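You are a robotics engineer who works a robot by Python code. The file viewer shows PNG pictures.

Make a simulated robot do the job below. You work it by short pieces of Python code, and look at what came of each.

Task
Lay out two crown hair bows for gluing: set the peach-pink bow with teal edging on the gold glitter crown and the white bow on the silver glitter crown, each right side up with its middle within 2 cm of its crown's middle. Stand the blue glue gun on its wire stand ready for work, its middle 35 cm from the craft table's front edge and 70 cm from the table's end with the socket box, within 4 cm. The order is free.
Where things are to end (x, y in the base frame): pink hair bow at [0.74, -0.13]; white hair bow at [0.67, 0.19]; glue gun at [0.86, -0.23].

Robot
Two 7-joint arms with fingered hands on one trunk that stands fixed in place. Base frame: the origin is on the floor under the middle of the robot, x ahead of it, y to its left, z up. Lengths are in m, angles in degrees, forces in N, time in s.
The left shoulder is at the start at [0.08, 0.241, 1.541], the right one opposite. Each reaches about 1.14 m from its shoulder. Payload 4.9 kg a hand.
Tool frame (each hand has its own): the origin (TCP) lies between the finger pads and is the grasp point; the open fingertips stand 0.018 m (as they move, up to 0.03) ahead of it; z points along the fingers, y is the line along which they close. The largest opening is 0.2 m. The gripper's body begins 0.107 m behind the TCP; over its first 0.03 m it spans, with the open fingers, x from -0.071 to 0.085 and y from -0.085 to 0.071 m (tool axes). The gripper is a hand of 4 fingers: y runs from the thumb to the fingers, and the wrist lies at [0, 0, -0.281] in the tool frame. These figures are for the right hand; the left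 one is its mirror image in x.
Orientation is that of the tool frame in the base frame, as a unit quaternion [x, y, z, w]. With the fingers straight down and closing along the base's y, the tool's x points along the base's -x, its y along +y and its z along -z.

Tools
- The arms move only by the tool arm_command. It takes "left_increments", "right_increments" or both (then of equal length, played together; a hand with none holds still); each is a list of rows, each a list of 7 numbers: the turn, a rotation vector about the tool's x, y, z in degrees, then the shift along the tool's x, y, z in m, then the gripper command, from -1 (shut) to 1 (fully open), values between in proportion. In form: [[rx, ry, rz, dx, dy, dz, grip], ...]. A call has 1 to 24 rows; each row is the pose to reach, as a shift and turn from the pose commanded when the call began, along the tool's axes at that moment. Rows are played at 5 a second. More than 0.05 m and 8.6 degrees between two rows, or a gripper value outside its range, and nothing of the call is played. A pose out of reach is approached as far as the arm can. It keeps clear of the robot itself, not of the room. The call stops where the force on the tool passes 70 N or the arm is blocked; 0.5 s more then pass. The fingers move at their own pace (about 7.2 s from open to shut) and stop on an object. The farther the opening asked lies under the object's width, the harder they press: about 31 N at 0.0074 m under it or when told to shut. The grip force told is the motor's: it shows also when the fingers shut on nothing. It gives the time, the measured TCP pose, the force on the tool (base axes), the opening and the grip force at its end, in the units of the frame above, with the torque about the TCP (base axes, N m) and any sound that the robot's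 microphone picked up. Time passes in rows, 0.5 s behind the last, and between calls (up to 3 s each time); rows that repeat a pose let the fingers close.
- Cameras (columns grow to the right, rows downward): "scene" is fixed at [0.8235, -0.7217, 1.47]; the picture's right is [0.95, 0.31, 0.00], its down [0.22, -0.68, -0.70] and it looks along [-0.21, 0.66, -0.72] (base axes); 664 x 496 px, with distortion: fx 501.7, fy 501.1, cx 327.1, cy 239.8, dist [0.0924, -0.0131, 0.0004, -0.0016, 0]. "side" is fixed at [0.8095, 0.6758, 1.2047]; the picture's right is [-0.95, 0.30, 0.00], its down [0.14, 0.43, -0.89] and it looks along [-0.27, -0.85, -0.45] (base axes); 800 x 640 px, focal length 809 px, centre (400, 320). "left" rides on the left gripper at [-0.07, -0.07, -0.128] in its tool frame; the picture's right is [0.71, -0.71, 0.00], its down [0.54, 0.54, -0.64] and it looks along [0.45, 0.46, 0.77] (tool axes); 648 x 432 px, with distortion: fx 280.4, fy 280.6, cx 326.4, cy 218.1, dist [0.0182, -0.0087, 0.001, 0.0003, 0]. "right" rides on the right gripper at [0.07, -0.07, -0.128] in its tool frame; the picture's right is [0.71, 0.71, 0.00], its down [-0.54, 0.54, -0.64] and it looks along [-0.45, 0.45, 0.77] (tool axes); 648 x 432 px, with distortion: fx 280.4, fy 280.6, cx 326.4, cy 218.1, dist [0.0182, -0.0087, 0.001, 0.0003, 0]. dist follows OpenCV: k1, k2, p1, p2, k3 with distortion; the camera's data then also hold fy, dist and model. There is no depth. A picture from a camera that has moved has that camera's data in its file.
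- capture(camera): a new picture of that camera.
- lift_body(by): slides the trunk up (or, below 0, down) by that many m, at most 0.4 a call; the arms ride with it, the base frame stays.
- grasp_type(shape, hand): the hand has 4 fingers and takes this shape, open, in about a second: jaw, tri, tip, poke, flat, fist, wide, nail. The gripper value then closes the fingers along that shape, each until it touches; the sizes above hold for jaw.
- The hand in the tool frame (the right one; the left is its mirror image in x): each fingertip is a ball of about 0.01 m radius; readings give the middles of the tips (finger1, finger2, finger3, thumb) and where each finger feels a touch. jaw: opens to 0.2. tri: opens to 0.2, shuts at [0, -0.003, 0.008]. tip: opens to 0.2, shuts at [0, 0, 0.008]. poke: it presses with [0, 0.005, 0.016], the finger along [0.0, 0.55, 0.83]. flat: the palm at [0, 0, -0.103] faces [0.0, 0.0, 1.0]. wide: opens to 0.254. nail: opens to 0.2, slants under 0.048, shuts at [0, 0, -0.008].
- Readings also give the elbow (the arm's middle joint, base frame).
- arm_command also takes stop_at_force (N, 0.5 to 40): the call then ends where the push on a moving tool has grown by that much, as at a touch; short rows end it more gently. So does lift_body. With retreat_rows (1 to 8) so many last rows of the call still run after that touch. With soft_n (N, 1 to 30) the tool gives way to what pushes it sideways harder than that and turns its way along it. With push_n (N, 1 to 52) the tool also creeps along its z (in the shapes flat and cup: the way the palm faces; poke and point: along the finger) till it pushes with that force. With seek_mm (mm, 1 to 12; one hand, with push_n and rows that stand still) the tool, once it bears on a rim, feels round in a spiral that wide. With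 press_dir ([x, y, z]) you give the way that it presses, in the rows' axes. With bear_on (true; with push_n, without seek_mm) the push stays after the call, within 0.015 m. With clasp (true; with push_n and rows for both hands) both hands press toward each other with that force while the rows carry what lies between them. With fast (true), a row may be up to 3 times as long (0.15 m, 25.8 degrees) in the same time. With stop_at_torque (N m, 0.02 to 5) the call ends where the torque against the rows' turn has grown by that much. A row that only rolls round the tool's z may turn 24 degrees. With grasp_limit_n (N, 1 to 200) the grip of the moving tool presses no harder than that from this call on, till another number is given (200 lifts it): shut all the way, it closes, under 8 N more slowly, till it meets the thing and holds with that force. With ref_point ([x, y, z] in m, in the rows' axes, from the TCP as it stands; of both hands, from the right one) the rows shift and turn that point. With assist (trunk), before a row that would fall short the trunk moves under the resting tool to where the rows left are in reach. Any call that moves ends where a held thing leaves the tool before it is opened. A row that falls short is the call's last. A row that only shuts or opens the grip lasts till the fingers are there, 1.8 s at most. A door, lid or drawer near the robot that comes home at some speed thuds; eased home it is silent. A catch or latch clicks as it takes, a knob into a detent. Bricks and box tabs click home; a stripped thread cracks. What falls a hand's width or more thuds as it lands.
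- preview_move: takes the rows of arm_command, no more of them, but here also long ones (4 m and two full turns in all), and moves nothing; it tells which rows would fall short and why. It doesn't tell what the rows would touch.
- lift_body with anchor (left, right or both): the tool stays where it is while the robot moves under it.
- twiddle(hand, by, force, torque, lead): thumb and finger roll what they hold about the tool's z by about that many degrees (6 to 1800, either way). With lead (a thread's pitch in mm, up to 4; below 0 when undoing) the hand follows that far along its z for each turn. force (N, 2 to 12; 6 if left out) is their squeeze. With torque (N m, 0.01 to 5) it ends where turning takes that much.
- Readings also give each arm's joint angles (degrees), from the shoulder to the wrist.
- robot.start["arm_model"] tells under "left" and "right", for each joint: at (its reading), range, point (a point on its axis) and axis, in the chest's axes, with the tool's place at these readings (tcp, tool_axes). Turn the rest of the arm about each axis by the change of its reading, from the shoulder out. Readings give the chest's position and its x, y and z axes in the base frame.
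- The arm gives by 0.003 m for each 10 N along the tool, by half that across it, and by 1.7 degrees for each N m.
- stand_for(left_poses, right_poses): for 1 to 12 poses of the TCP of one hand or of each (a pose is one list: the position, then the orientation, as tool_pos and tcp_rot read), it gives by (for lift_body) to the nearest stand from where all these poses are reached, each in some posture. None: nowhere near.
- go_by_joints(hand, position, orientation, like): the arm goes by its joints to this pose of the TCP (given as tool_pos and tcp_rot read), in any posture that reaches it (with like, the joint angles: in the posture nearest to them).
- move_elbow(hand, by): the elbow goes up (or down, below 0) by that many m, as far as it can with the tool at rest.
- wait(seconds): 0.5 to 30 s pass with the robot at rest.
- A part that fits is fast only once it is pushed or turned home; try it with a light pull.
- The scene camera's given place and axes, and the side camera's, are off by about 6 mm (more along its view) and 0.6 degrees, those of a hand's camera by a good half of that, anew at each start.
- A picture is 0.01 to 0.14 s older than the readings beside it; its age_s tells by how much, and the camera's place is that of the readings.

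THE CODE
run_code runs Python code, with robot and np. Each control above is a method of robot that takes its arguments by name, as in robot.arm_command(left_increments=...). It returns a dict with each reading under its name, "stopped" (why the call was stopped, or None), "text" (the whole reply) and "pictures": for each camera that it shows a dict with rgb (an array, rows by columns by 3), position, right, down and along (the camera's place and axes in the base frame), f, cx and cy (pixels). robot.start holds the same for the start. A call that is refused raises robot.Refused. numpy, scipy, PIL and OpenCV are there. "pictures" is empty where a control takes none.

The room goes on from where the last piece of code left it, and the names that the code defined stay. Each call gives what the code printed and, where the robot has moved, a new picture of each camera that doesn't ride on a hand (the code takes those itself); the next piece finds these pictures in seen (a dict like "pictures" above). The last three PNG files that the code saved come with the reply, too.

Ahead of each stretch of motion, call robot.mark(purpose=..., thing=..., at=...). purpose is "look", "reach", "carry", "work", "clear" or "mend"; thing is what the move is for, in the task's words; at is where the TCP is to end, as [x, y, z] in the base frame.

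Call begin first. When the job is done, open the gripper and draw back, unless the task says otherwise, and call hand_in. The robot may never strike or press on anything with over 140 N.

Request:
begin()

```text
The code runs in /workdir/runs/start0.
t: 0.0
left_tool_pos: [0.5694, 0.14, 0.9474]
left_tcp_rot: [0.001, 1.0, 0.001, 0.0]
left_force: [0.2, 0.7, -1.0]
left_wrist_torque: [-0.03, 0.01, 0.01]
left_grip_width: 0.1998
left_finger_force: 0.0
left_shape: jaw
left_fingertips: [[-0.1099, 0.0005, 0.0091], [0.0, 0.1105, 0.0081], [0.1102, 0.0, 0.0083], [0.0003, -0.1095, 0.008]]
left_joint angles: [-11.8, 7.9, 0.1, 105.5, 0.0, -113.3, 101.7]
left_elbow: [0.1799, 0.2228, 1.1027]
right_tool_pos: [0.4795, -0.3391, 0.9502]
right_tcp_rot: [0.0, 1.0, 0.0, 0.001]
right_force: [0.0, 0.3, 0.5]
right_wrist_torque: [-0.02, 0.01, -0.01]
right_grip_width: 0.2
right_finger_force: 0.1
right_shape: jaw
right_fingertips: [[0.1089, 0.0003, 0.008], [0.0, 0.1093, 0.0081], [-0.109, -0.0002, 0.0084], [-0.0003, -0.1096, 0.0074]]
right_joint angles: [-1.4, -3.3, 14.7, 118.6, 0.9, -115.2, -102.9]
right_elbow: [0.0959, -0.2501, 1.0898]
trunk travel left (down, up): [-0.559, 0.281]
chest position: [0.003, -0.0012, 1.5414]
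chest axes: [[1.0, 0.0, -0.0028], [0.0, 1.0, 0.0005], [0.0028, -0.0005, 1.0]]
at 0 s; pictures: scene, side
```

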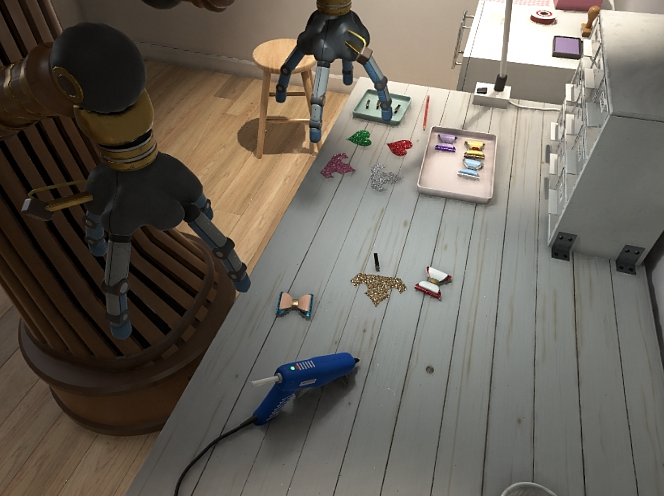

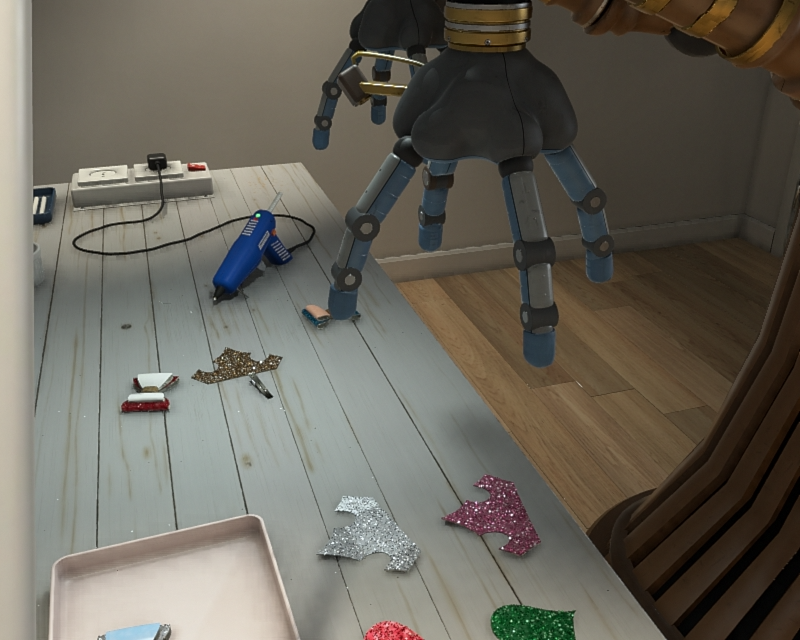

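```python
import numpy as np, cv2
from PIL import Image
print(robot.start.keys())
P={}
for c in ['scene','side','left','right']:
    r=robot.capture(camera=c)
    P[c]=r['pictures'][c]
    print(c,{k:v for k,v in P[c].items() if k!='rgb'})
    Image.fromarray(P[c]['rgb']).save(f'{c}0.png')
print(robot.start['arm_model'])
def crop(p,x0,y0,x1,y1,s,name):
    im=Image.fromarray(p['rgb'][y0:y1,x0:x1]).resize(((x1-x0)*s,(y1-y0)*s),Image.BICUBIC); im.save(name)
crop(P['scene'],220,330,380,440,7,'a.png')
```

```text
dict_keys(['stopped', 'text', 't', 'left_tool_pos', 'left_tcp_rot', 'left_force', 'left_wrist_torque', 'left_grip_width', 'left_finger_force', 'left_shape', 'left_fingertips', 'left_joint angles', 'left_elbow', 'right_tool_pos', 'right_tcp_rot', 'right_force', 'right_wrist_torque', 'right_grip_width', 'right_finger_force', 'right_shape', 'right_fingertips', 'right_joint angles', 'right_elbow', 'trunk travel left (down, up)', 'chest position', 'chest axes', 'pictures', 'arm_model'])
scene {'position': array([ 0.8235, -0.7217,  1.47  ]), 'right': array([0.9516, 0.3075, 0.    ]), 'down': array([ 0.2204, -0.6822, -0.6971]), 'along': array([-0.2144,  0.6634, -0.7169]), 'f': 501.7, 'cx': 327.1, 'cy': 239.8, 'fy': 501.1, 'dist': array([ 0.0924, -0.0131,  0.0004, -0.0016,  0.    ]), 'model': 'radial', 'age_s': 0.044}
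side {'position': array([0.8095, 0.6758, 1.2047]), 'right': array([-0.9536,  0.301 ,  0.    ]), 'down': array([ 0.135 ,  0.4278, -0.8937]), 'along': array([-0.2691, -0.8523, -0.4486]), 'f': 808.8, 'cx': 400.0, 'cy': 320.0, 'age_s': 0.031}
left {'position': array([0.6415, 0.0717, 1.0752]), 'right': array([-7.066e-01, -7.077e-01, -2.000e-04]), 'down': array([-0.5405,  0.5395,  0.6456]), 'along': array([-0.4568,  0.4562, -0.7637]), 'f': 280.4, 'cx': 326.4, 'cy': 218.1, 'fy': 280.6, 'dist': array([ 0.0182, -0.0087,  0.001 ,  0.0003,  0.    ]), 'model': 'radial', 'age_s': 0.053}
right {'position': array([ 0.4089, -0.4093,  1.0788]), 'right': array([-0.7069,  0.7073, -0.0015]), 'down': array([0.5409, 0.542 , 0.6432]), 'along': array([ 0.4557,  0.4539, -0.7657]), 'f': 280.4, 'cx': 326.4, 'cy': 218.1, 'fy': 280.6, 'dist': array([ 0.0182, -0.0087,  0.001 ,  0.0003,  0.    ]), 'model': 'radial', 'age_s': 0.024}
{'left': {'at': [-11.83, 7.89, 0.14, 105.48, -0.05, -113.27, 101.68], 'range': [[-107.0, 107.0], [-66.0, 124.0], [-147.0, 147.0], [2.0, 147.0], [-164.0, 164.0], [-115.0, 115.0], [-172.0, 172.0]], 'point': [[0.0753, 0.2418, 0.1105], [0.0756, 0.2418, 0.0002], [0.094, 0.2379, -0.1326], [0.1771, 0.2206, -0.4368], [0.3119, 0.1928, -0.422], [0.5639, 0.1406, -0.3099], [0.5642, 0.1406, -0.3799]], 'axis': [[-0.0028, 0.0005, 1.0], [-0.205, -0.9788, -0.0001], [-0.1371, 0.0287, 0.9901], [-0.2026, -0.9793, 0.0003], [-0.8978, 0.1856, -0.3993], [-0.2023, -0.9793, -0.0005], [-0.0046, 0.0005, 1.0]], 'slides': [False, False, False, False, False, False, False], 'tcp': [0.5652, 0.1405, -0.5906], 'tool_axes': [[-1.0, -0.0001, -0.0046], [-0.0001, 1.0, -0.0005], [0.0046, -0.0005, -1.0]]}, 'right': {'at': [-1.39, -3.27, 14.7, 118.62, 0.95, -115.2, -102.89], 'range': [[-107.0, 107.0], [-66.0, 124.0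], [-147.0, 147.0], [2.0, 147.0], [-164.0, 164.0], [-115.0, 115.0], [-172.0, 172.0]], 'point': [[0.0753, -0.2401, 0.1108], [0.0756, -0.2401, 0.0005], [0.0684, -0.2404, -0.1335], [0.0916, -0.2505, -0.4482], [0.2251, -0.2817, -0.4284], [0.4718, -0.3383, -0.3071], [0.4723, -0.3383, -0.3771]], 'axis': [[0.0028, -0.0005, -1.0], [0.0242, -0.9997, 0.0006], [-0.0541, -0.0019, -0.9985], [-0.2299, -0.9731, 0.0143], [0.8789, -0.2013, 0.4324], [-0.223, -0.9748, -0.0006], [0.0072, -0.0011, -1.0]], 'slides': [False, False, False, False, False, False, False], 'tcp': [0.4738, -0.3386, -0.5878], 'tool_axes': [[-1.0, -0.0001, -0.0072], [0.0, 1.0, -0.0011], [0.0072, -0.0011, -1.0]]}}
at 0 s; pictures: left0.png, right0.png, a.png
```

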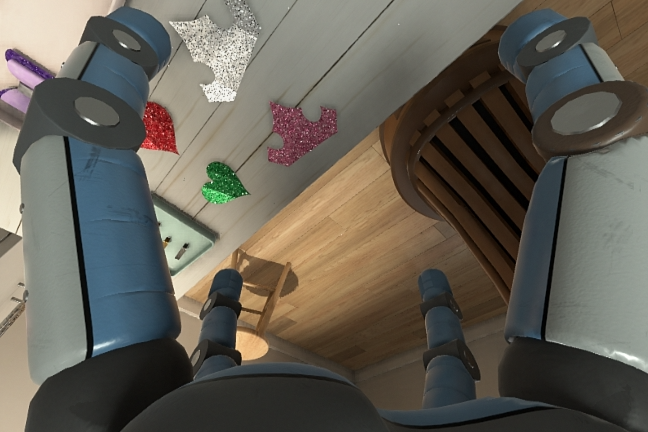

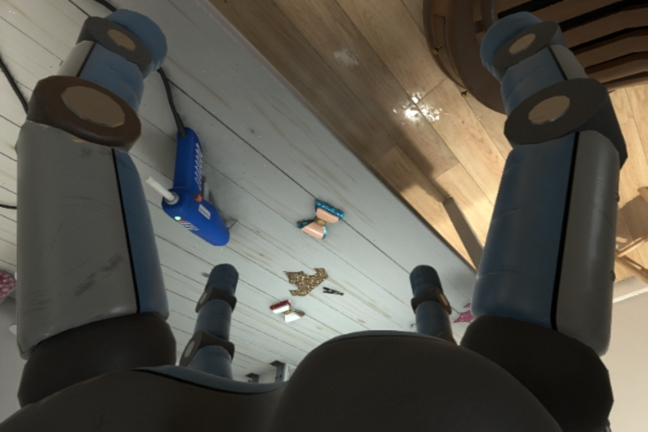

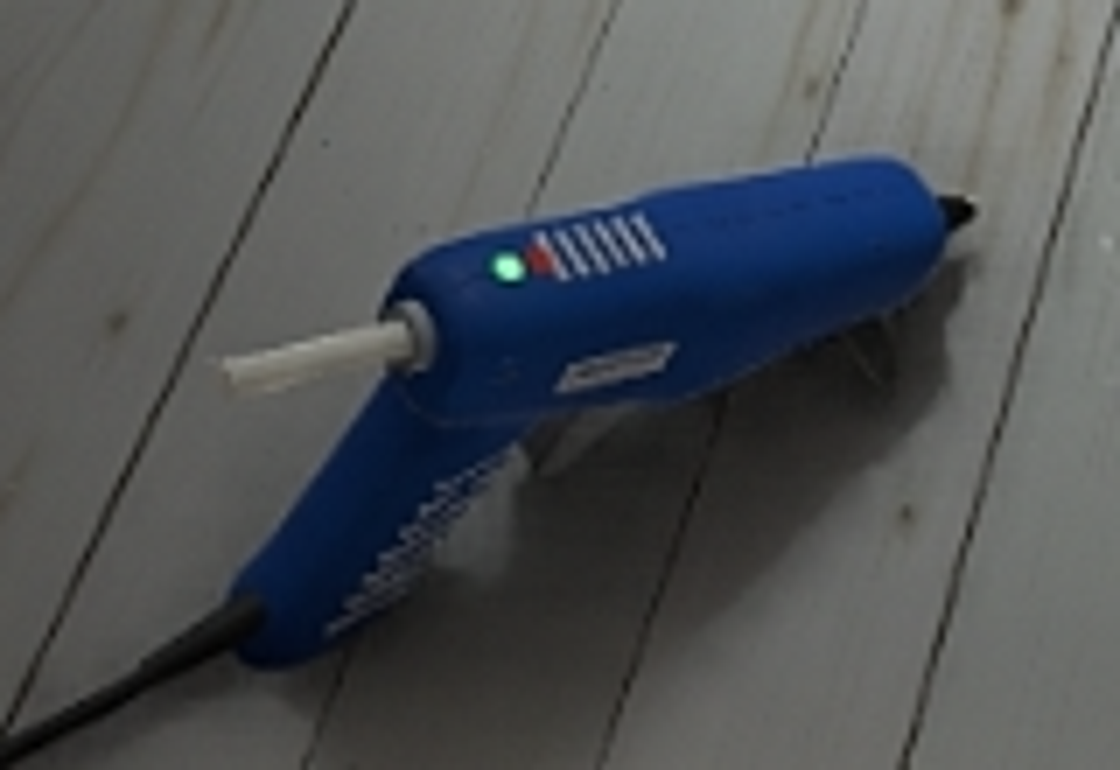

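```python
def crop(p,x0,y0,x1,y1,s,name,g=1.0):
    a=p['rgb'][y0:y1,x0:x1].astype(float)/255
    a=(a**g*255).astype(np.uint8)
    im=Image.fromarray(a).resize(((x1-x0)*s,(y1-y0)*s),Image.BICUBIC); im.save(name)
crop(P['side'],190,180,370,340,6,'a.png',0.7)
crop(P['right'],130,110,360,340,5,'b.png',0.7)
crop(P['scene'],260,240,470,335,6,'c.png',0.8)
```

```text
at 0 s; pictures: a.png, b.png, c.png
```

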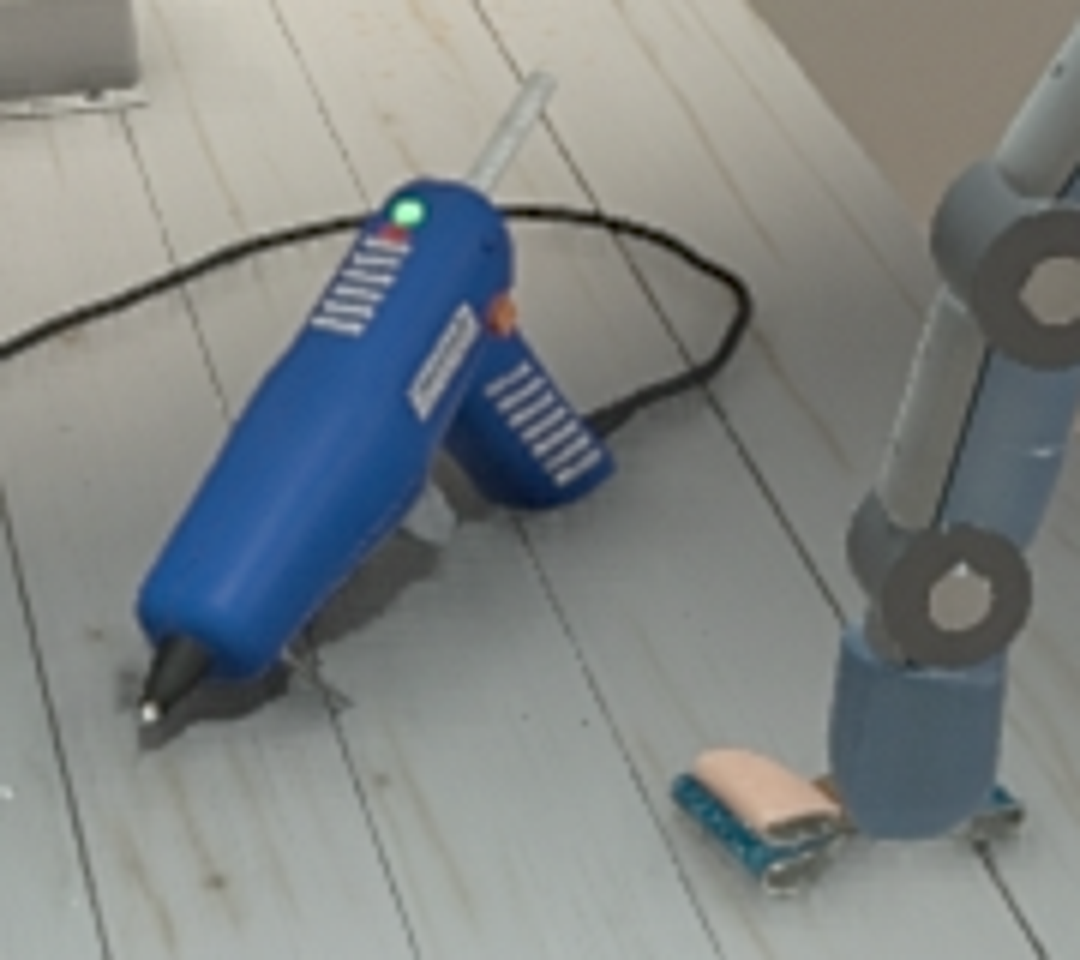

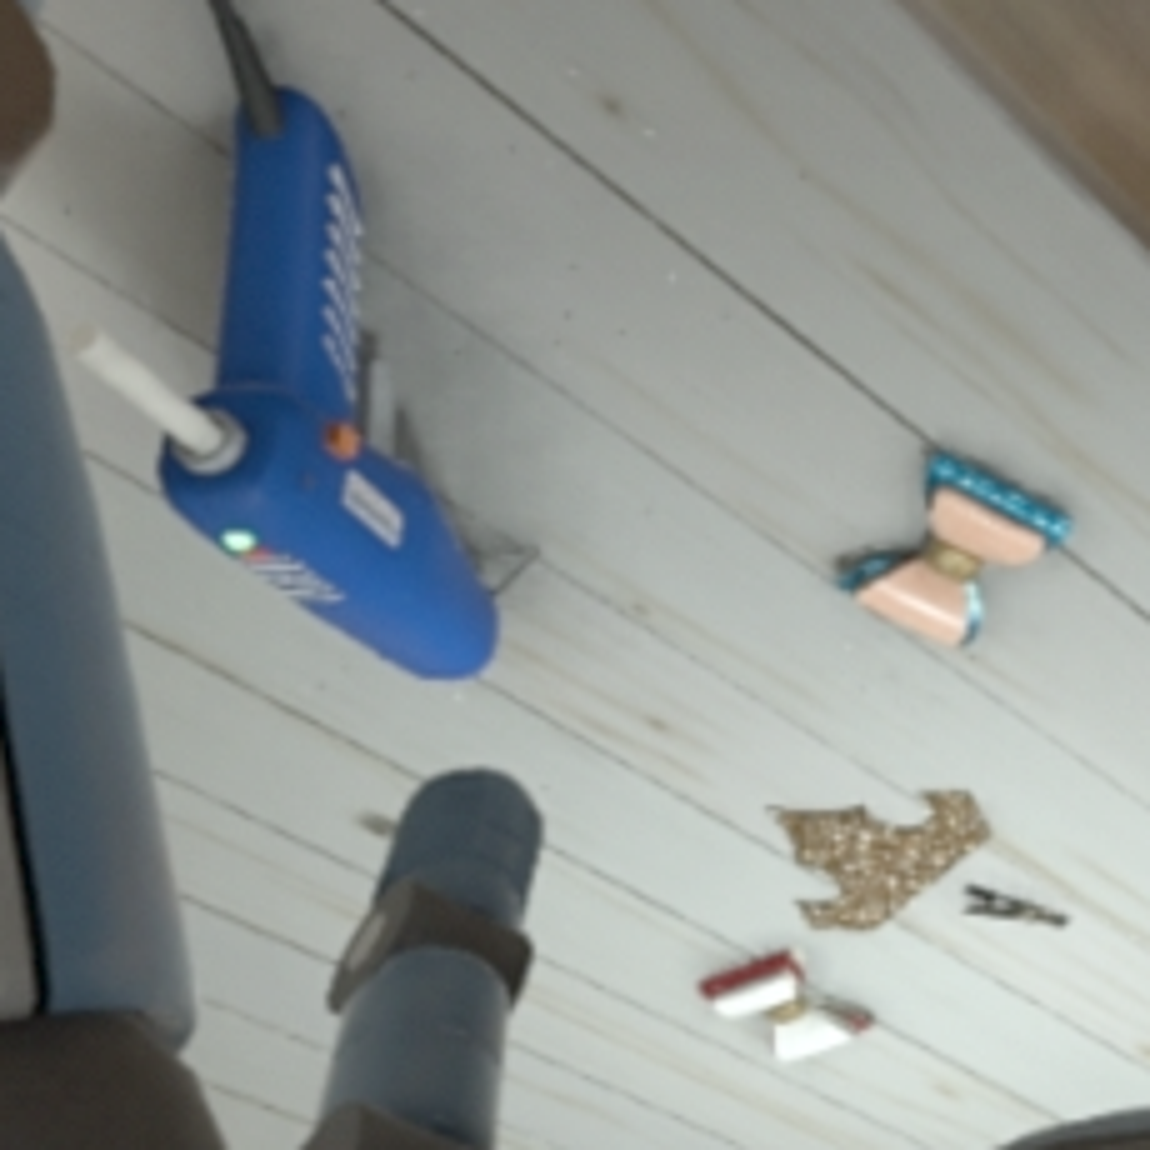

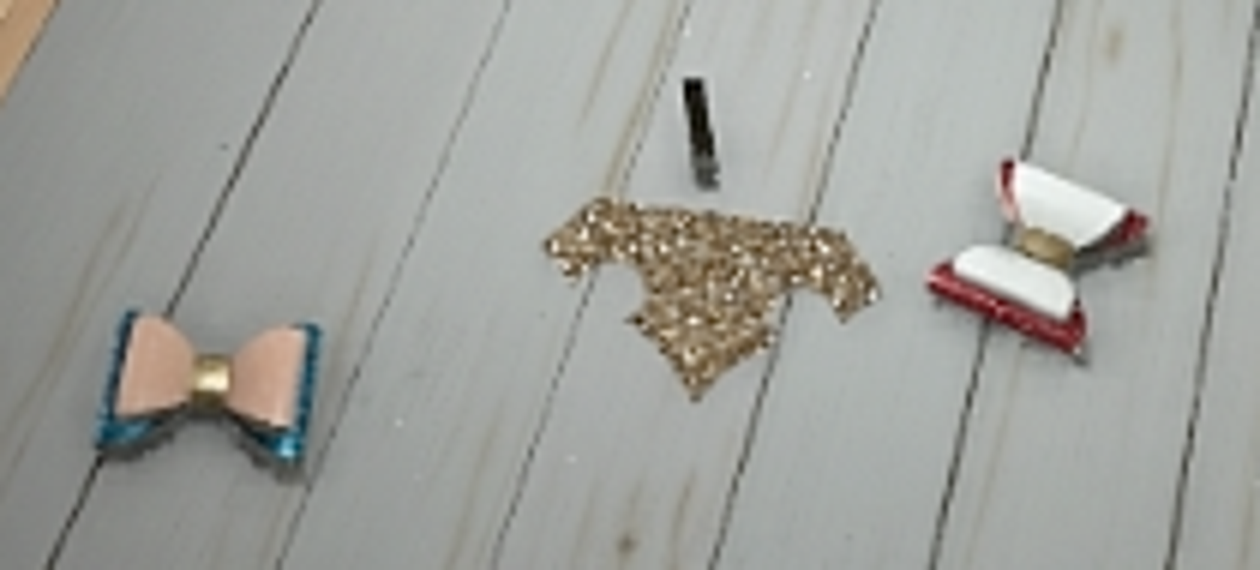

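```python
crop(P['side'],100,310,300,430,7,'a.png',0.7)
crop(P['side'],300,460,600,640,5,'b.png',0.7)
crop(P['scene'],305,80,445,205,9,'c.png',0.9)
```

```text
at 0 s; pictures: a.png, b.png, c.png
```

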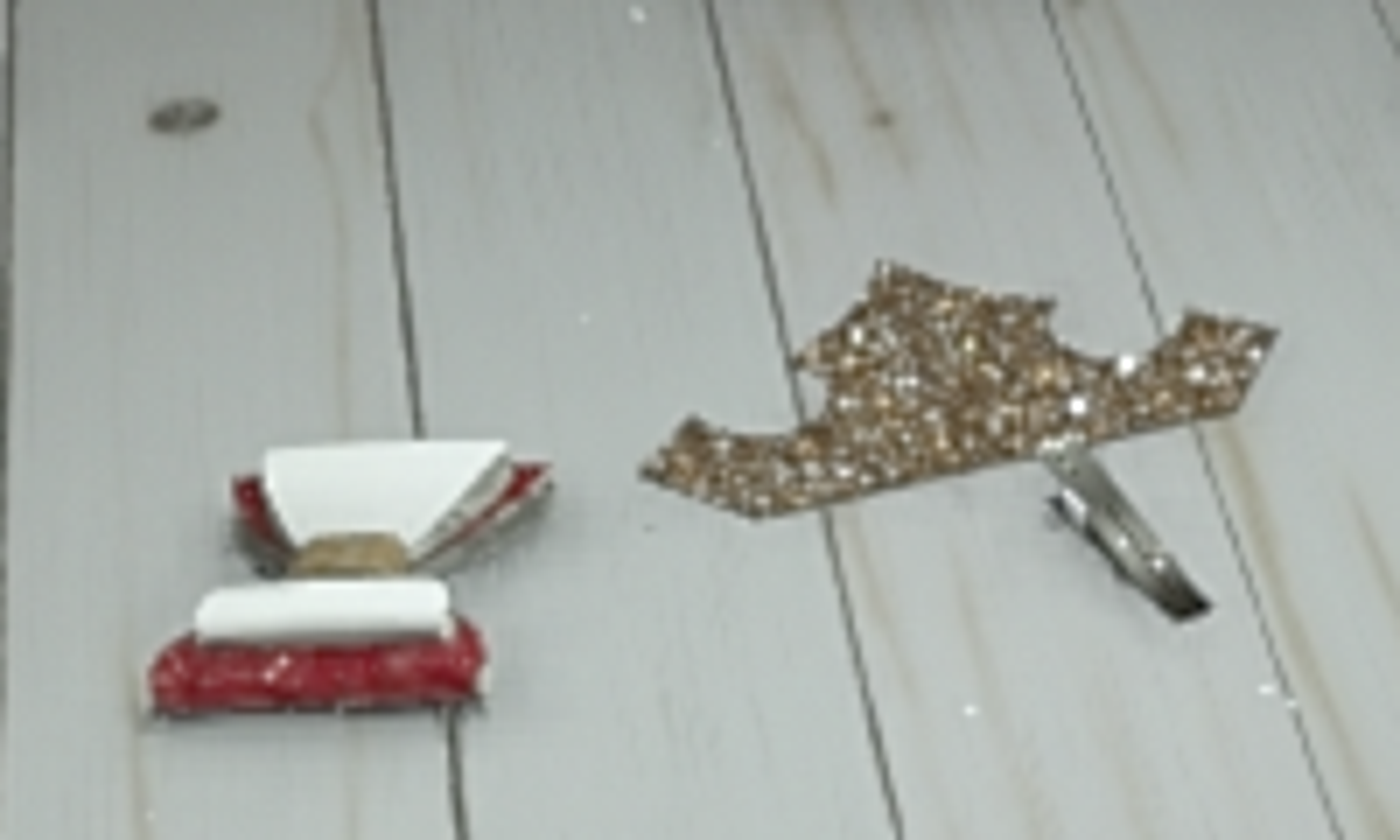

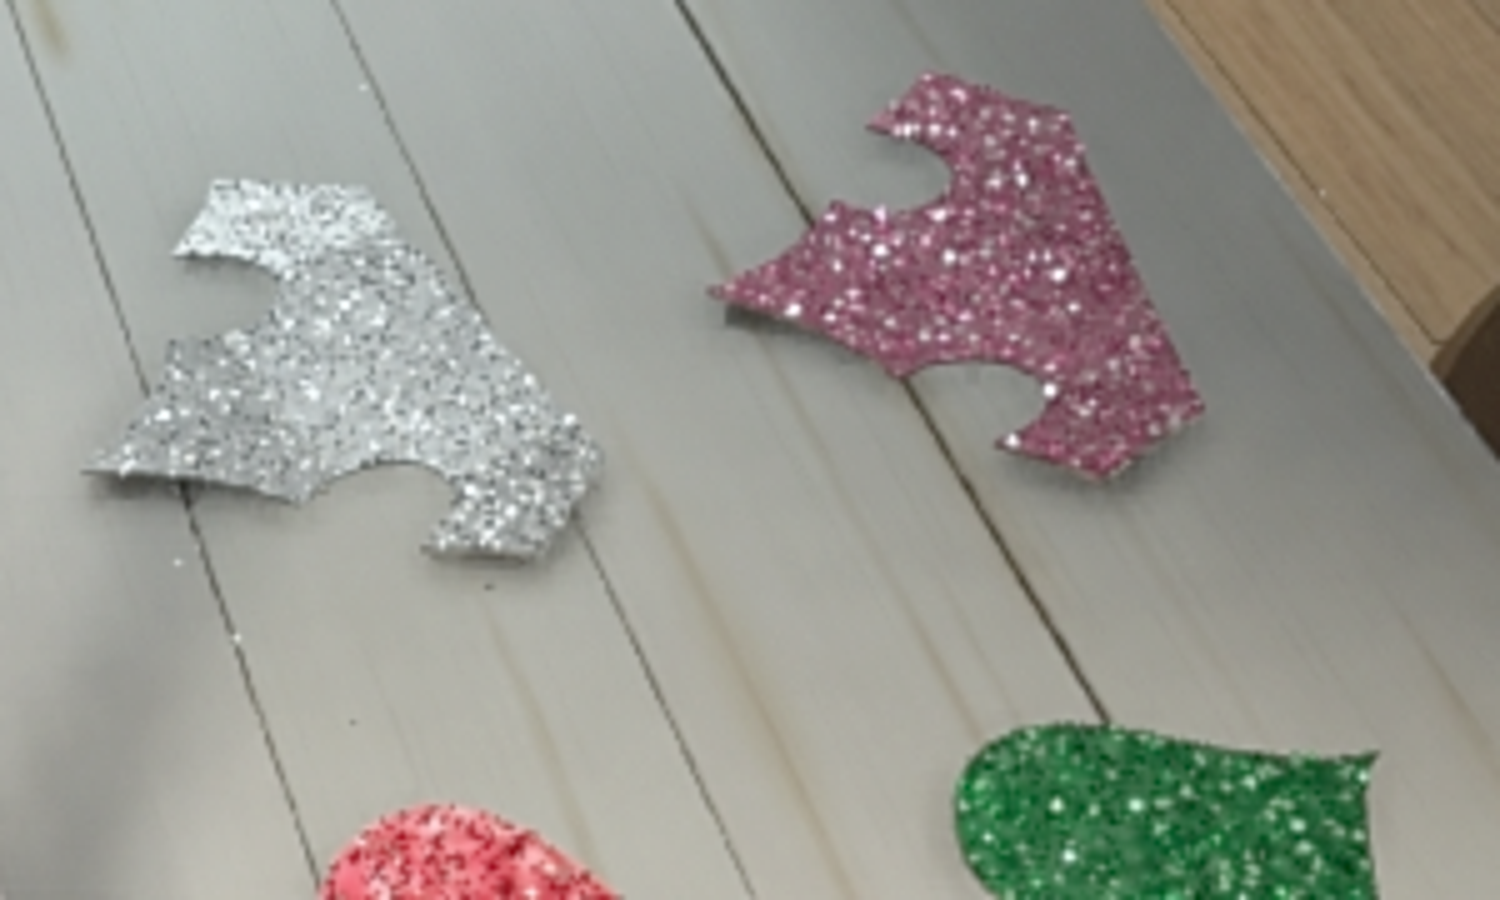

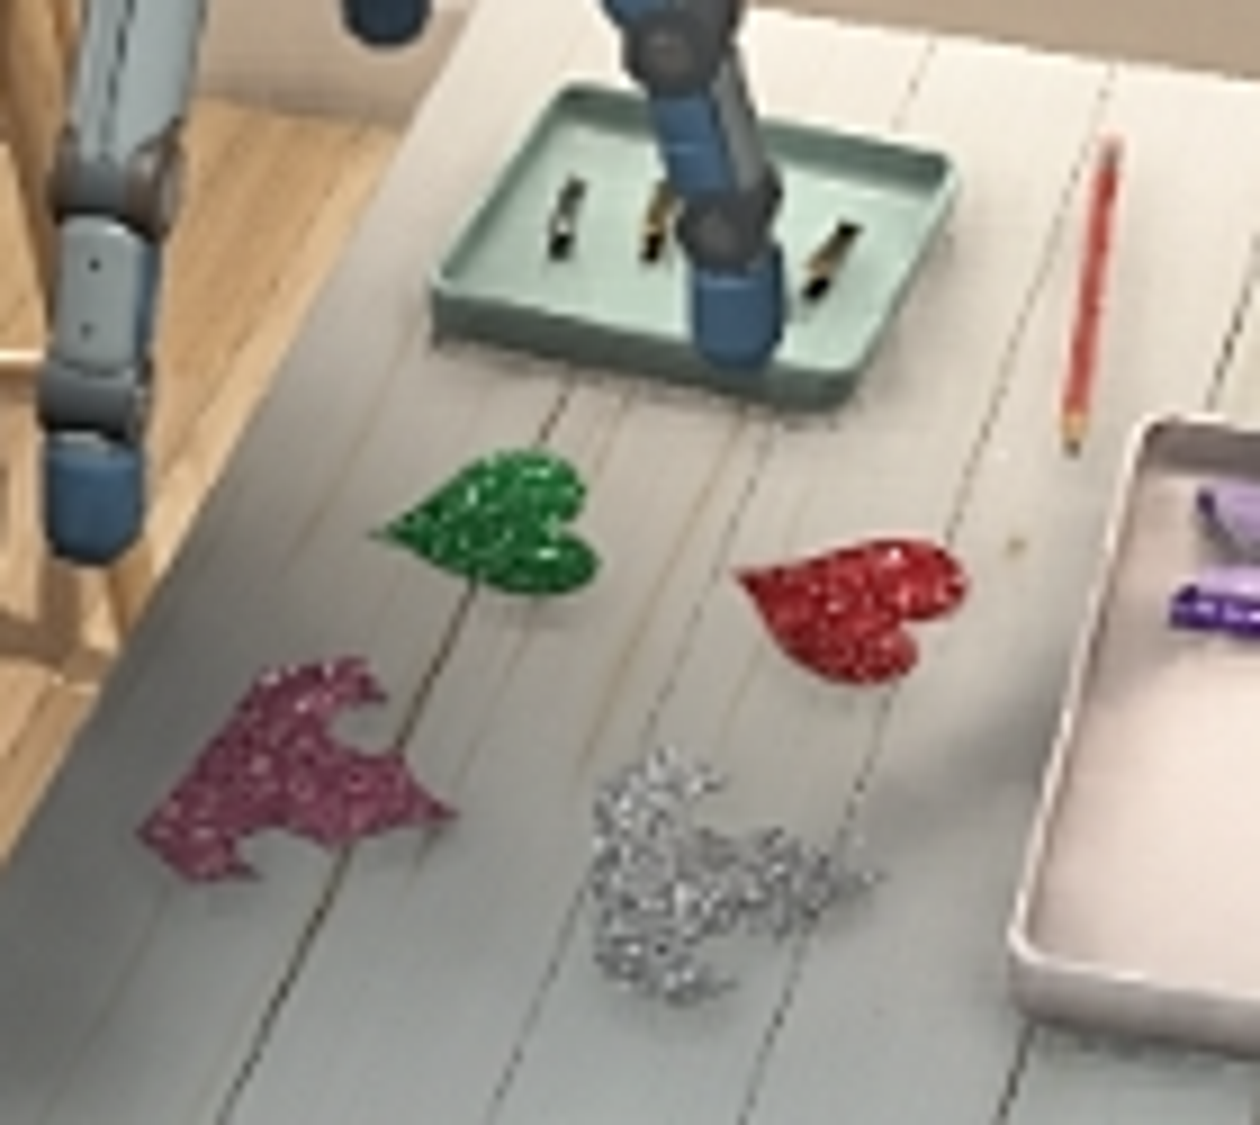

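```python
crop(P['left'],130,0,360,220,5,'a.png',0.8)
crop(P['scene'],410,115,510,210,9,'b.png',1.0)
crop(P['right'],255,250,355,335,11,'c.png',1.0)
```

```text
at 0 s; pictures: a.png, b.png, c.png
```

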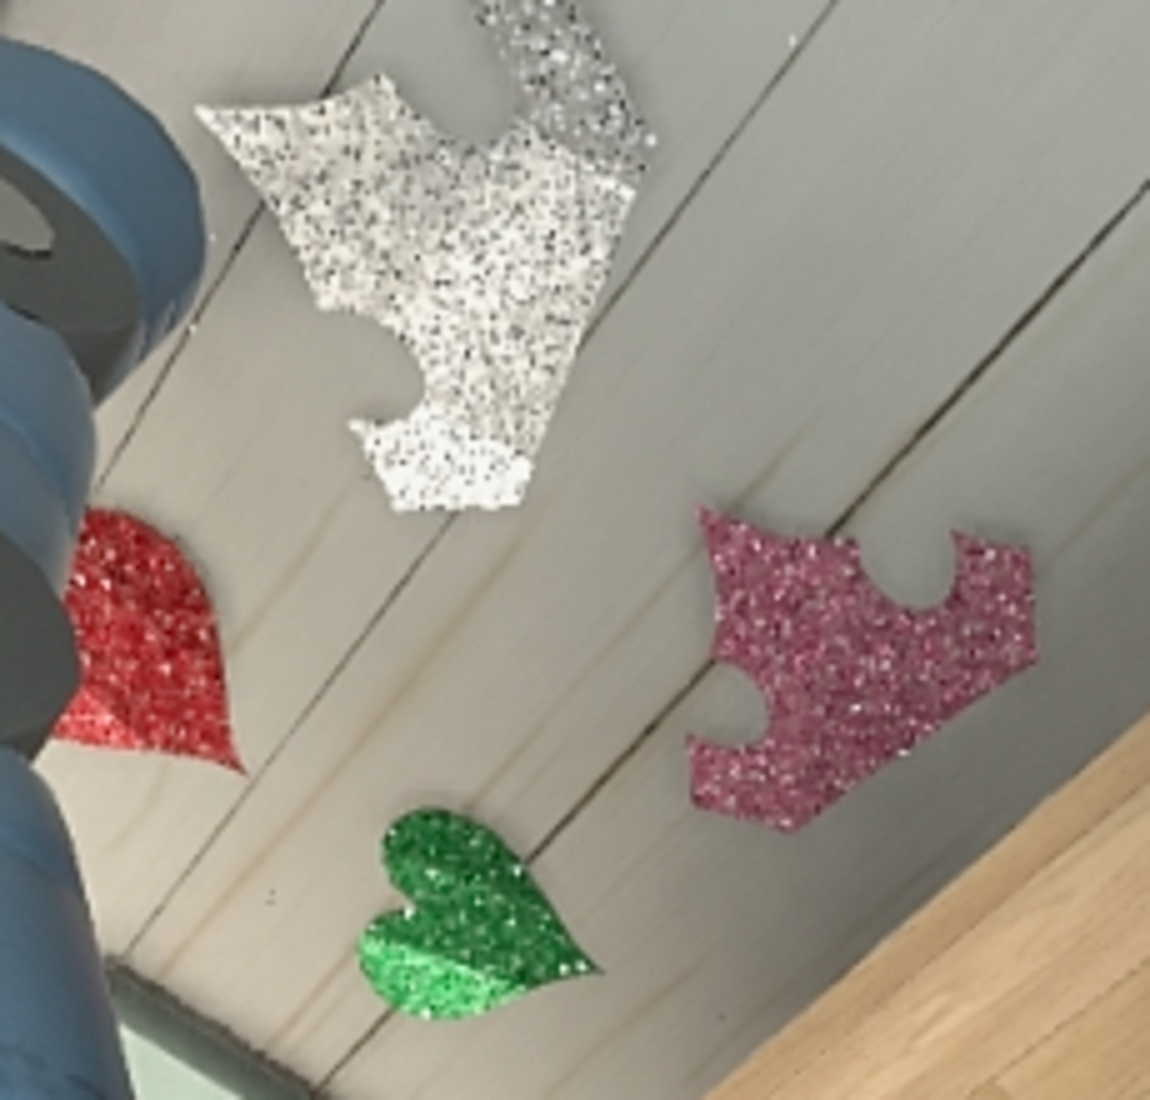

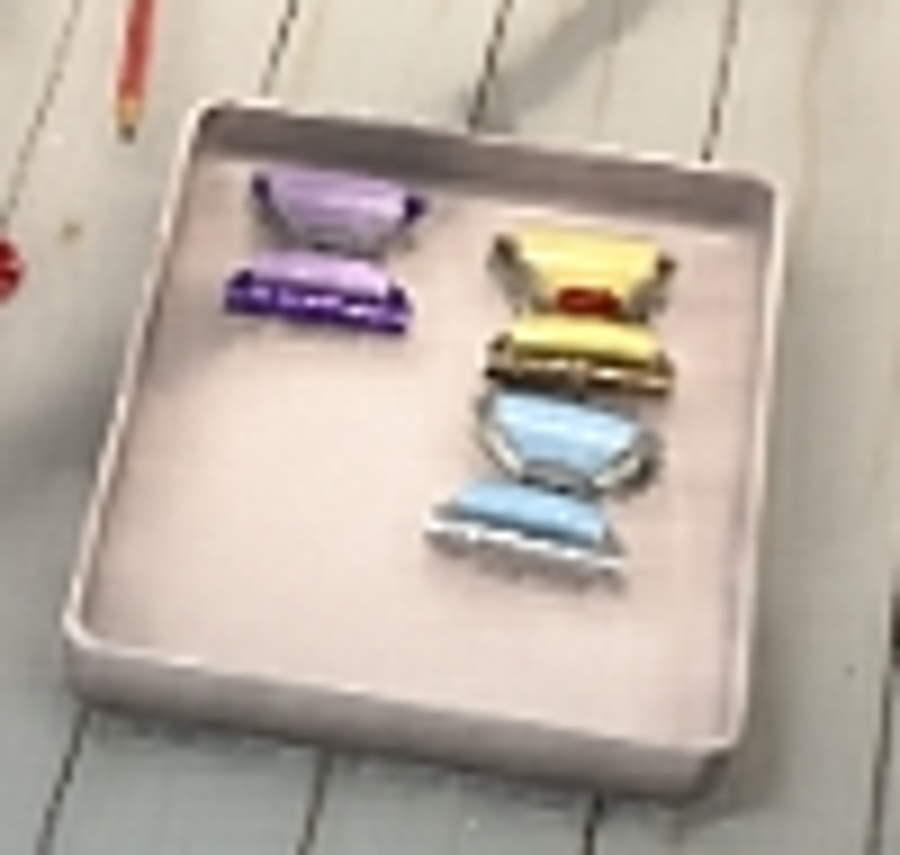

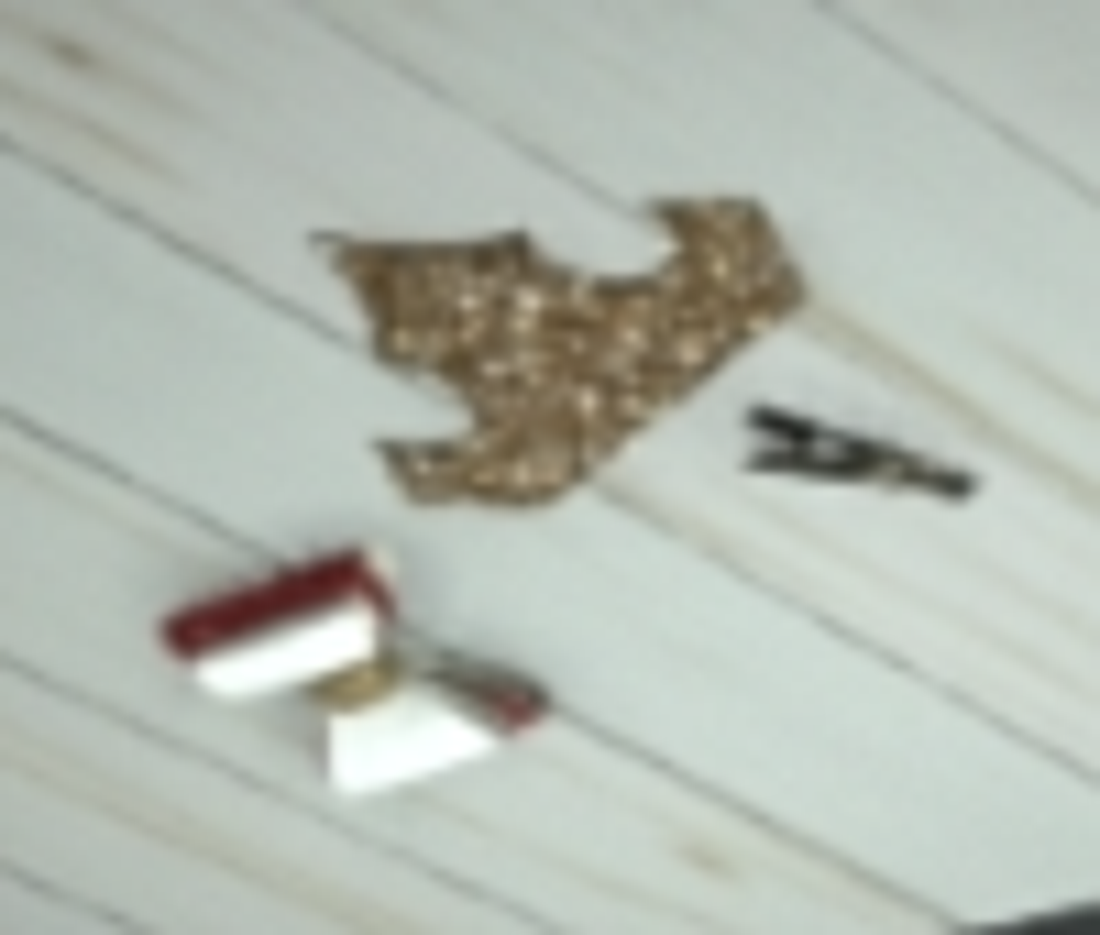

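```python
from scipy.spatial.transform import Rotation as Rot, Slerp
from scipy.optimize import least_squares
def cam(p,d=None):
    R=np.array([p['right'],p['down'],p['along']]).T
    u,_,vt=np.linalg.svd(R); R=u@vt
    t=np.array(p['position'],float)
    if d is not None:
        t=t+R@d[:3]; R=R@Rot.from_rotvec(d[3:]).as_matrix()
    K=np.array([[p['f'],0,p['cx']],[0,p.get('fy',p['f']),p['cy']],[0,0,1]])
    return dict(R=R,t=t,K=K,D=np.array(p.get('dist',np.zeros(5)),float),rgb=p['rgb'])
def proj(c,X):
    X=np.atleast_2d(X); Xc=(X-c['t'])@c['R']
    x=Xc[:,0]/Xc[:,2]; y=Xc[:,1]/Xc[:,2]; k1,k2,p1,p2,k3=c['D']; r2=x*x+y*y
    f=1+k1*r2+k2*r2*r2
    xd=x*f+2*p1*x*y+p2*(r2+2*x*x); yd=y*f+p1*(r2+2*y*y)+2*p2*x*y
    return np.stack([c['K'][0,0]*xd+c['K'][0,2],c['K'][1,1]*yd+c['K'][1,2]],1)
def ray(c,uv):
    n=cv2.undistortPoints(np.array(uv,float).reshape(1,1,2),c['K'],c['D']).ravel()
    d=c['R']@np.array([n[0],n[1],1]); return d/np.linalg.norm(d)
def onz(c,uv,z):
    d=ray(c,uv); return c['t']+d*(z-c['t'][2])/d[2]
def tri(obs):
    A=np.zeros((3,3));b=np.zeros(3)
    for c,uv in obs:
        d=ray(c,uv);M=np.eye(3)-np.outer(d,d);A+=M;b+=M@c['t']
    return np.linalg.solve(A,b)
def cr(name,x0,y0,s): return lambda u,v:(name,(x0+u/s-0.5,y0+v/s-0.5))
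s1=cr('scene',260,240,6);s2=cr('scene',305,80,9);s3=cr('scene',220,330,7)
d1=cr('side',100,310,7);d2=cr('side',300,460,5);d3=cr('side',190,180,6)
r1=cr('right',255,250,11);r2=cr('right',130,110,5);l1=cr('left',130,0,5)
F={
'g_tip':[s1(695,402),d1(882,262),r1(335,258)],
'g_mxc':[s1(545,245),d1(1278,330),r1(757,201)],
'g_mxt':[s1(572,280),d1(1190,311),r1(648,207)],
'g_bmx':[s1(597,199),d1(1237,411),r1(806,297)],
'g_bpx':[s1(835,229),d1(757,519),r1(550,503)],
'g_pxc':[s1(880,295),d1(640,471),r1(415,502)],
'g_pxt':[s1(842,322),d1(692,417),r1(375,443)],
'wknot':[s1(1045,243),d1(355,545),r1(358,687)],
'pknot':[s1(211,375),r2(952,565)],
'T_k1':[s1(626,543),d1(880,119),r2(656,722)],
'T_k2':[('scene',(429.5,369.5)),d1(183,116),r2(376,824)],
'T_s1':[s1(807,74),d1(970,710)],
'p_tip':[d2(707,292),l1(698,505),s2(458,814)],
'p_myt':[d2(867,127),l1(952,530),s2(258,878)],
'p_myc':[d2(925,71),l1(1030,547),s2(188,882)],
'p_bmy':[d2(1070,115),l1(1038,660),s2(137,833)],
'p_bpy':[d2(1205,407),l1(793,832),s2(272,668)],
'p_pyc':[d2(1105,480),l1(692,803),s2(360,657)],
'p_pyt':[d2(995,443),l1(687,736),s2(388,698)],
'gh':[d2(1380,752),l1(603,972),s2(375,534)],
'rh':[l1(245,773),s2(737,575)],
's_tip':[d2(82,470),l1(195,107),s2(885,877)],
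's_pyt':[d2(422,548),l1(349,424)],
's_pyc':[d2(540,558),l1(395,510)],
's_bpy':[d2(605,460),l1(520,505)],
's_bmy':[d2(365,187),l1(657,140)],
'T_s2':[d2(362,87),l1(792,40)],
'T_s3':[d2(237,638),l1(193,329)],
'led':[s3(510,267),d3(408,212),r2(238,541)],
'stick':[s3(228,375),d3(543,78),r2(85,343)],
'nozzle':[s3(975,210),d3(149,713)],
'orange':[d3(503,315),r2(343,440)],
'cordexit':[s3(255,610),r2(265,125)],
'stickbase':[s3(412,338),r2(213,440)],
'footL':[d3(352,705),r2(538,549)],
}
names=['scene','side','left','right']
C0={n:cam(P[n]) for n in names}
keys=list(F)
X0=np.array([tri([(C0[n],uv) for n,uv in F[k]]) for k in keys])
def res(x):
    C={n:cam(P[n],x[6*i:6*i+6]) for i,n in enumerate(names)}
    X=x[25:].reshape(-1,3);out=[]
    for k,Xk in zip(keys,X):
        for n,uv in F[k]: out+=list((proj(C[n],Xk)[0]-uv)/0.6)
        if k.startswith('T_'): out.append((Xk[2]-x[24])/0.0004)
    for i,n in enumerate(names):
        s=1 if i<2 else .55
        out+=list(x[6*i:6*i+3]/(np.array([.004,.004,.007])*s))+list(x[6*i+3:6*i+6]/(np.radians(.4)*s))
    return np.array(out)
sol=least_squares(res,np.r_[np.zeros(24),0.76,X0.ravel()],loss='soft_l1',x_scale=0.01)
x=sol.x; DC={n:x[6*i:6*i+6] for i,n in enumerate(names)}
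C={n:cam(P[n],DC[n]) for n in names}
np.set_printoptions(precision=4,suppress=True,linewidth=150)
for n in names: print(n,DC[n][:3],np.degrees(DC[n][3:]))
print('table',x[24]); ZT=x[24]
XX=dict(zip(keys,x[25:].reshape(-1,3)))
for k,x0 in zip(keys,X0): print(k,XX[k],x0,[round(float(np.linalg.norm(proj(C[n],XX[k])[0]-uv)),1) for n,uv in F[k]])
```

```text
scene [ 0.0011 -0.     -0.0016] [0.2809 0.5962 0.2177]
side [ 0.0012  0.0001 -0.0036] [-0.0445  0.3041  0.3244]
left [ 0.0008 -0.0019  0.0011] [0.0257 0.0682 0.0359]
right [ 0.0007  0.001  -0.0015] [ 0.0022  0.0795 -0.1982]
table 0.7504588174495409
g_tip [ 0.7485 -0.1766  0.7525] [ 0.7468 -0.1818  0.7511] [1.6, 0.1, 0.9]
g_mxc [ 0.6898 -0.1346  0.7515] [ 0.688  -0.1405  0.751 ] [0.3, 0.2, 0.0]
g_mxt [ 0.7023 -0.1459  0.7516] [ 0.7006 -0.1518  0.7512] [0.2, 0.2, 0.6]
g_bmx [ 0.7008 -0.1112  0.7512] [ 0.6989 -0.1174  0.7508] [0.1, 0.2, 0.4]
g_bpx [ 0.7767 -0.1012  0.7511] [ 0.7739 -0.1065  0.7502] [1.1, 0.5, 0.3]
g_pxc [ 0.793  -0.1211  0.7514] [ 0.7909 -0.1256  0.7501] [0.7, 0.1, 0.8]
g_pxt [ 0.7839 -0.1362  0.7513] [ 0.7821 -0.141   0.7503] [0.2, 0.2, 0.2]
wknot [ 0.8363 -0.0956  0.7607] [ 0.8343 -0.0998  0.7589] [0.7, 0.2, 0.7]
pknot [ 0.6115 -0.2195  0.7605] [ 0.6059 -0.2288  0.767 ] [0.0, 0.0]
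T_k1 [ 0.7419 -0.2343  0.7504] [ 0.7405 -0.2386  0.7495] [0.7, 0.2, 0.5]
T_k2 [ 0.8593 -0.274   0.7504] [ 0.8584 -0.2771  0.7486] [0.4, 0.1, 0.4]
T_s1 [ 0.753  -0.0377  0.7505] [ 0.7498 -0.0451  0.7476] [0.3, 0.1]
p_tip [0.6147 0.1856 0.7548] [0.611  0.1819 0.7527] [0.3, 0.1, 0.6]
p_myt [0.5711 0.1505 0.7521] [0.5675 0.1462 0.7488] [0.2, 0.3, 0.4]
p_myc [0.5561 0.1406 0.7536] [0.5522 0.1363 0.7505] [0.1, 0.3, 0.4]
p_bmy [0.5354 0.158  0.7516] [0.5318 0.1537 0.7487] [0.1, 0.0, 0.2]
p_bpy [0.5473 0.2345 0.7527] [0.5439 0.2302 0.7506] [0.0, 0.2, 0.7]
p_pyc [0.5705 0.2456 0.7537] [0.5667 0.2413 0.7516] [0.1, 0.3, 0.1]
p_pyt [0.5829 0.2318 0.7529] [0.5789 0.2276 0.7507] [0.2, 0.2, 0.4]
gh [0.5554 0.3067 0.7512] [0.5519 0.302  0.7491] [0.2, 0.1, 0.8]
rh [0.6548 0.3238 0.7457] [0.6482 0.3283 0.7372] [0.2, 0.7]
s_tip [0.7237 0.1946 0.755 ] [0.7203 0.1915 0.753 ] [0.3, 0.3, 0.3]
s_pyt [0.6768 0.2255 0.7529] [0.6786 0.226  0.7562] [0.0, 0.1]
s_pyc [0.6606 0.2341 0.7538] [0.6625 0.2344 0.7573] [0.2, 0.2]
s_bpy [0.6426 0.2145 0.7513] [0.6446 0.215  0.7549] [0.5, 0.6]
s_bmy [0.6608 0.1387 0.7522] [0.6629 0.1395 0.755 ] [0.0, 0.0]
T_s2 [0.6527 0.1092 0.7504] [0.6549 0.11   0.7529] [0.2, 0.2]
T_s3 [0.7084 0.2326 0.7506] [0.71   0.2333 0.7538] [0.2, 0.2]
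led [ 0.6713 -0.3836  0.8381] [ 0.6714 -0.3875  0.837 ] [0.1, 0.1, 0.0]
stick [ 0.6309 -0.4283  0.8517] [ 0.6316 -0.4324  0.8508] [0.1, 0.3, 0.2]
nozzle [ 0.7478 -0.2972  0.7614] [ 0.7472 -0.3031  0.7598] [0.7, 0.5]
orange [ 0.6523 -0.3782  0.8126] [ 0.6571 -0.3799  0.8103] [0.1, 0.1]
cordexit [ 0.629  -0.4315  0.7597] [ 0.6249 -0.4353  0.7611] [0.1, 0.1]
stickbase [ 0.6561 -0.4001  0.8305] [ 0.6513 -0.4039  0.8318] [0.0, 0.0]
footL [ 0.7027 -0.3085  0.7518] [ 0.7069 -0.31    0.7498] [0.0, 0.0]
at 0 s; pictures: none, as the robot has not moved
```

```python
def ortho(c,x0,x1,y0,y1,z,res_,name=None,grid=0.05,g=0.8):
    # picture: right=+x, up=+y
    xs=np.arange(x0,x1,res_);ys=np.arange(y1,y0,-res_)
    Xg,Yg=np.meshgrid(xs,ys);pts=np.stack([Xg.ravel(),Yg.ravel(),np.full(Xg.size,z)],1)
    uv=proj(c,pts).astype(np.float32)
    Xc=(pts-c['t'])@c['R']; bad=(Xc[:,2]<=0)|(np.hypot(Xc[:,0],Xc[:,1])>1.6*Xc[:,2]); uv[bad]=-10
    im=cv2.remap(c['rgb'],uv[:,0].reshape(Xg.shape),uv[:,1].reshape(Xg.shape),cv2.INTER_CUBIC)
    im=np.ascontiguousarray(((im/255.)**g*255).astype(np.uint8)); ov=im.copy()
    for gx in np.arange(np.ceil(x0/grid)*grid,x1,grid):
        u=int(round((gx-x0)/res_)); cv2.line(ov,(u,0),(u,im.shape[0]),(255,255,0),1); 
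    for gy in np.arange(np.ceil(y0/grid)*grid,y1,grid):
        v=int(round((y1-gy)/res_)); cv2.line(ov,(0,v),(im.shape[1],v),(255,255,0),1)
    im=cv2.addWeighted(im,.65,ov,.35,0)
    for gx in np.arange(np.ceil(x0/grid)*grid,x1,grid): cv2.putText(im,f'{gx:.2f}',(int(round((gx-x0)/res_))+2,12),0,.38,(255,0,0),1)
    for gy in np.arange(np.ceil(y0/grid)*grid,y1,grid): cv2.putText(im,f'{gy:.2f}',(2,int(round((y1-gy)/res_))-2),0,.38,(255,0,0),1)
    if name: Image.fromarray(im).save(name)
    return im
Image.fromarray(np.hstack([ortho(C[n],0.45,1.2,-1.0,0.4,0.753,0.00125) for n in ['scene','side']])).save('a.png')
Image.fromarray(np.vstack([np.hstack([ortho(C[n],0.55,0.67,-0.28,-0.16,0.762,0.00025,grid=.02)[:480,:480] for n in ['scene','side','right']]),np.hstack([ortho(C[n],0.776,0.896,-0.156,-0.036,0.762,0.00025,grid=.02)[:480,:480] for n in ['scene','side','right']])])).save('b.png')
Image.fromarray(np.vstack([np.hstack([ortho(C[n],0.67,0.814,-0.19,-0.046,0.752,0.0003,grid=.02)[:480,:480] for n in ['scene','side','right']]),np.hstack([ortho(C[n],0.605,0.75,0.11,0.255,0.752,0.0003,grid=.02)[:480,:480] for n in ['scene','side','left']])])).save('c.png')
```

```text
at 0 s; pictures: a.png, b.png, c.png
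```

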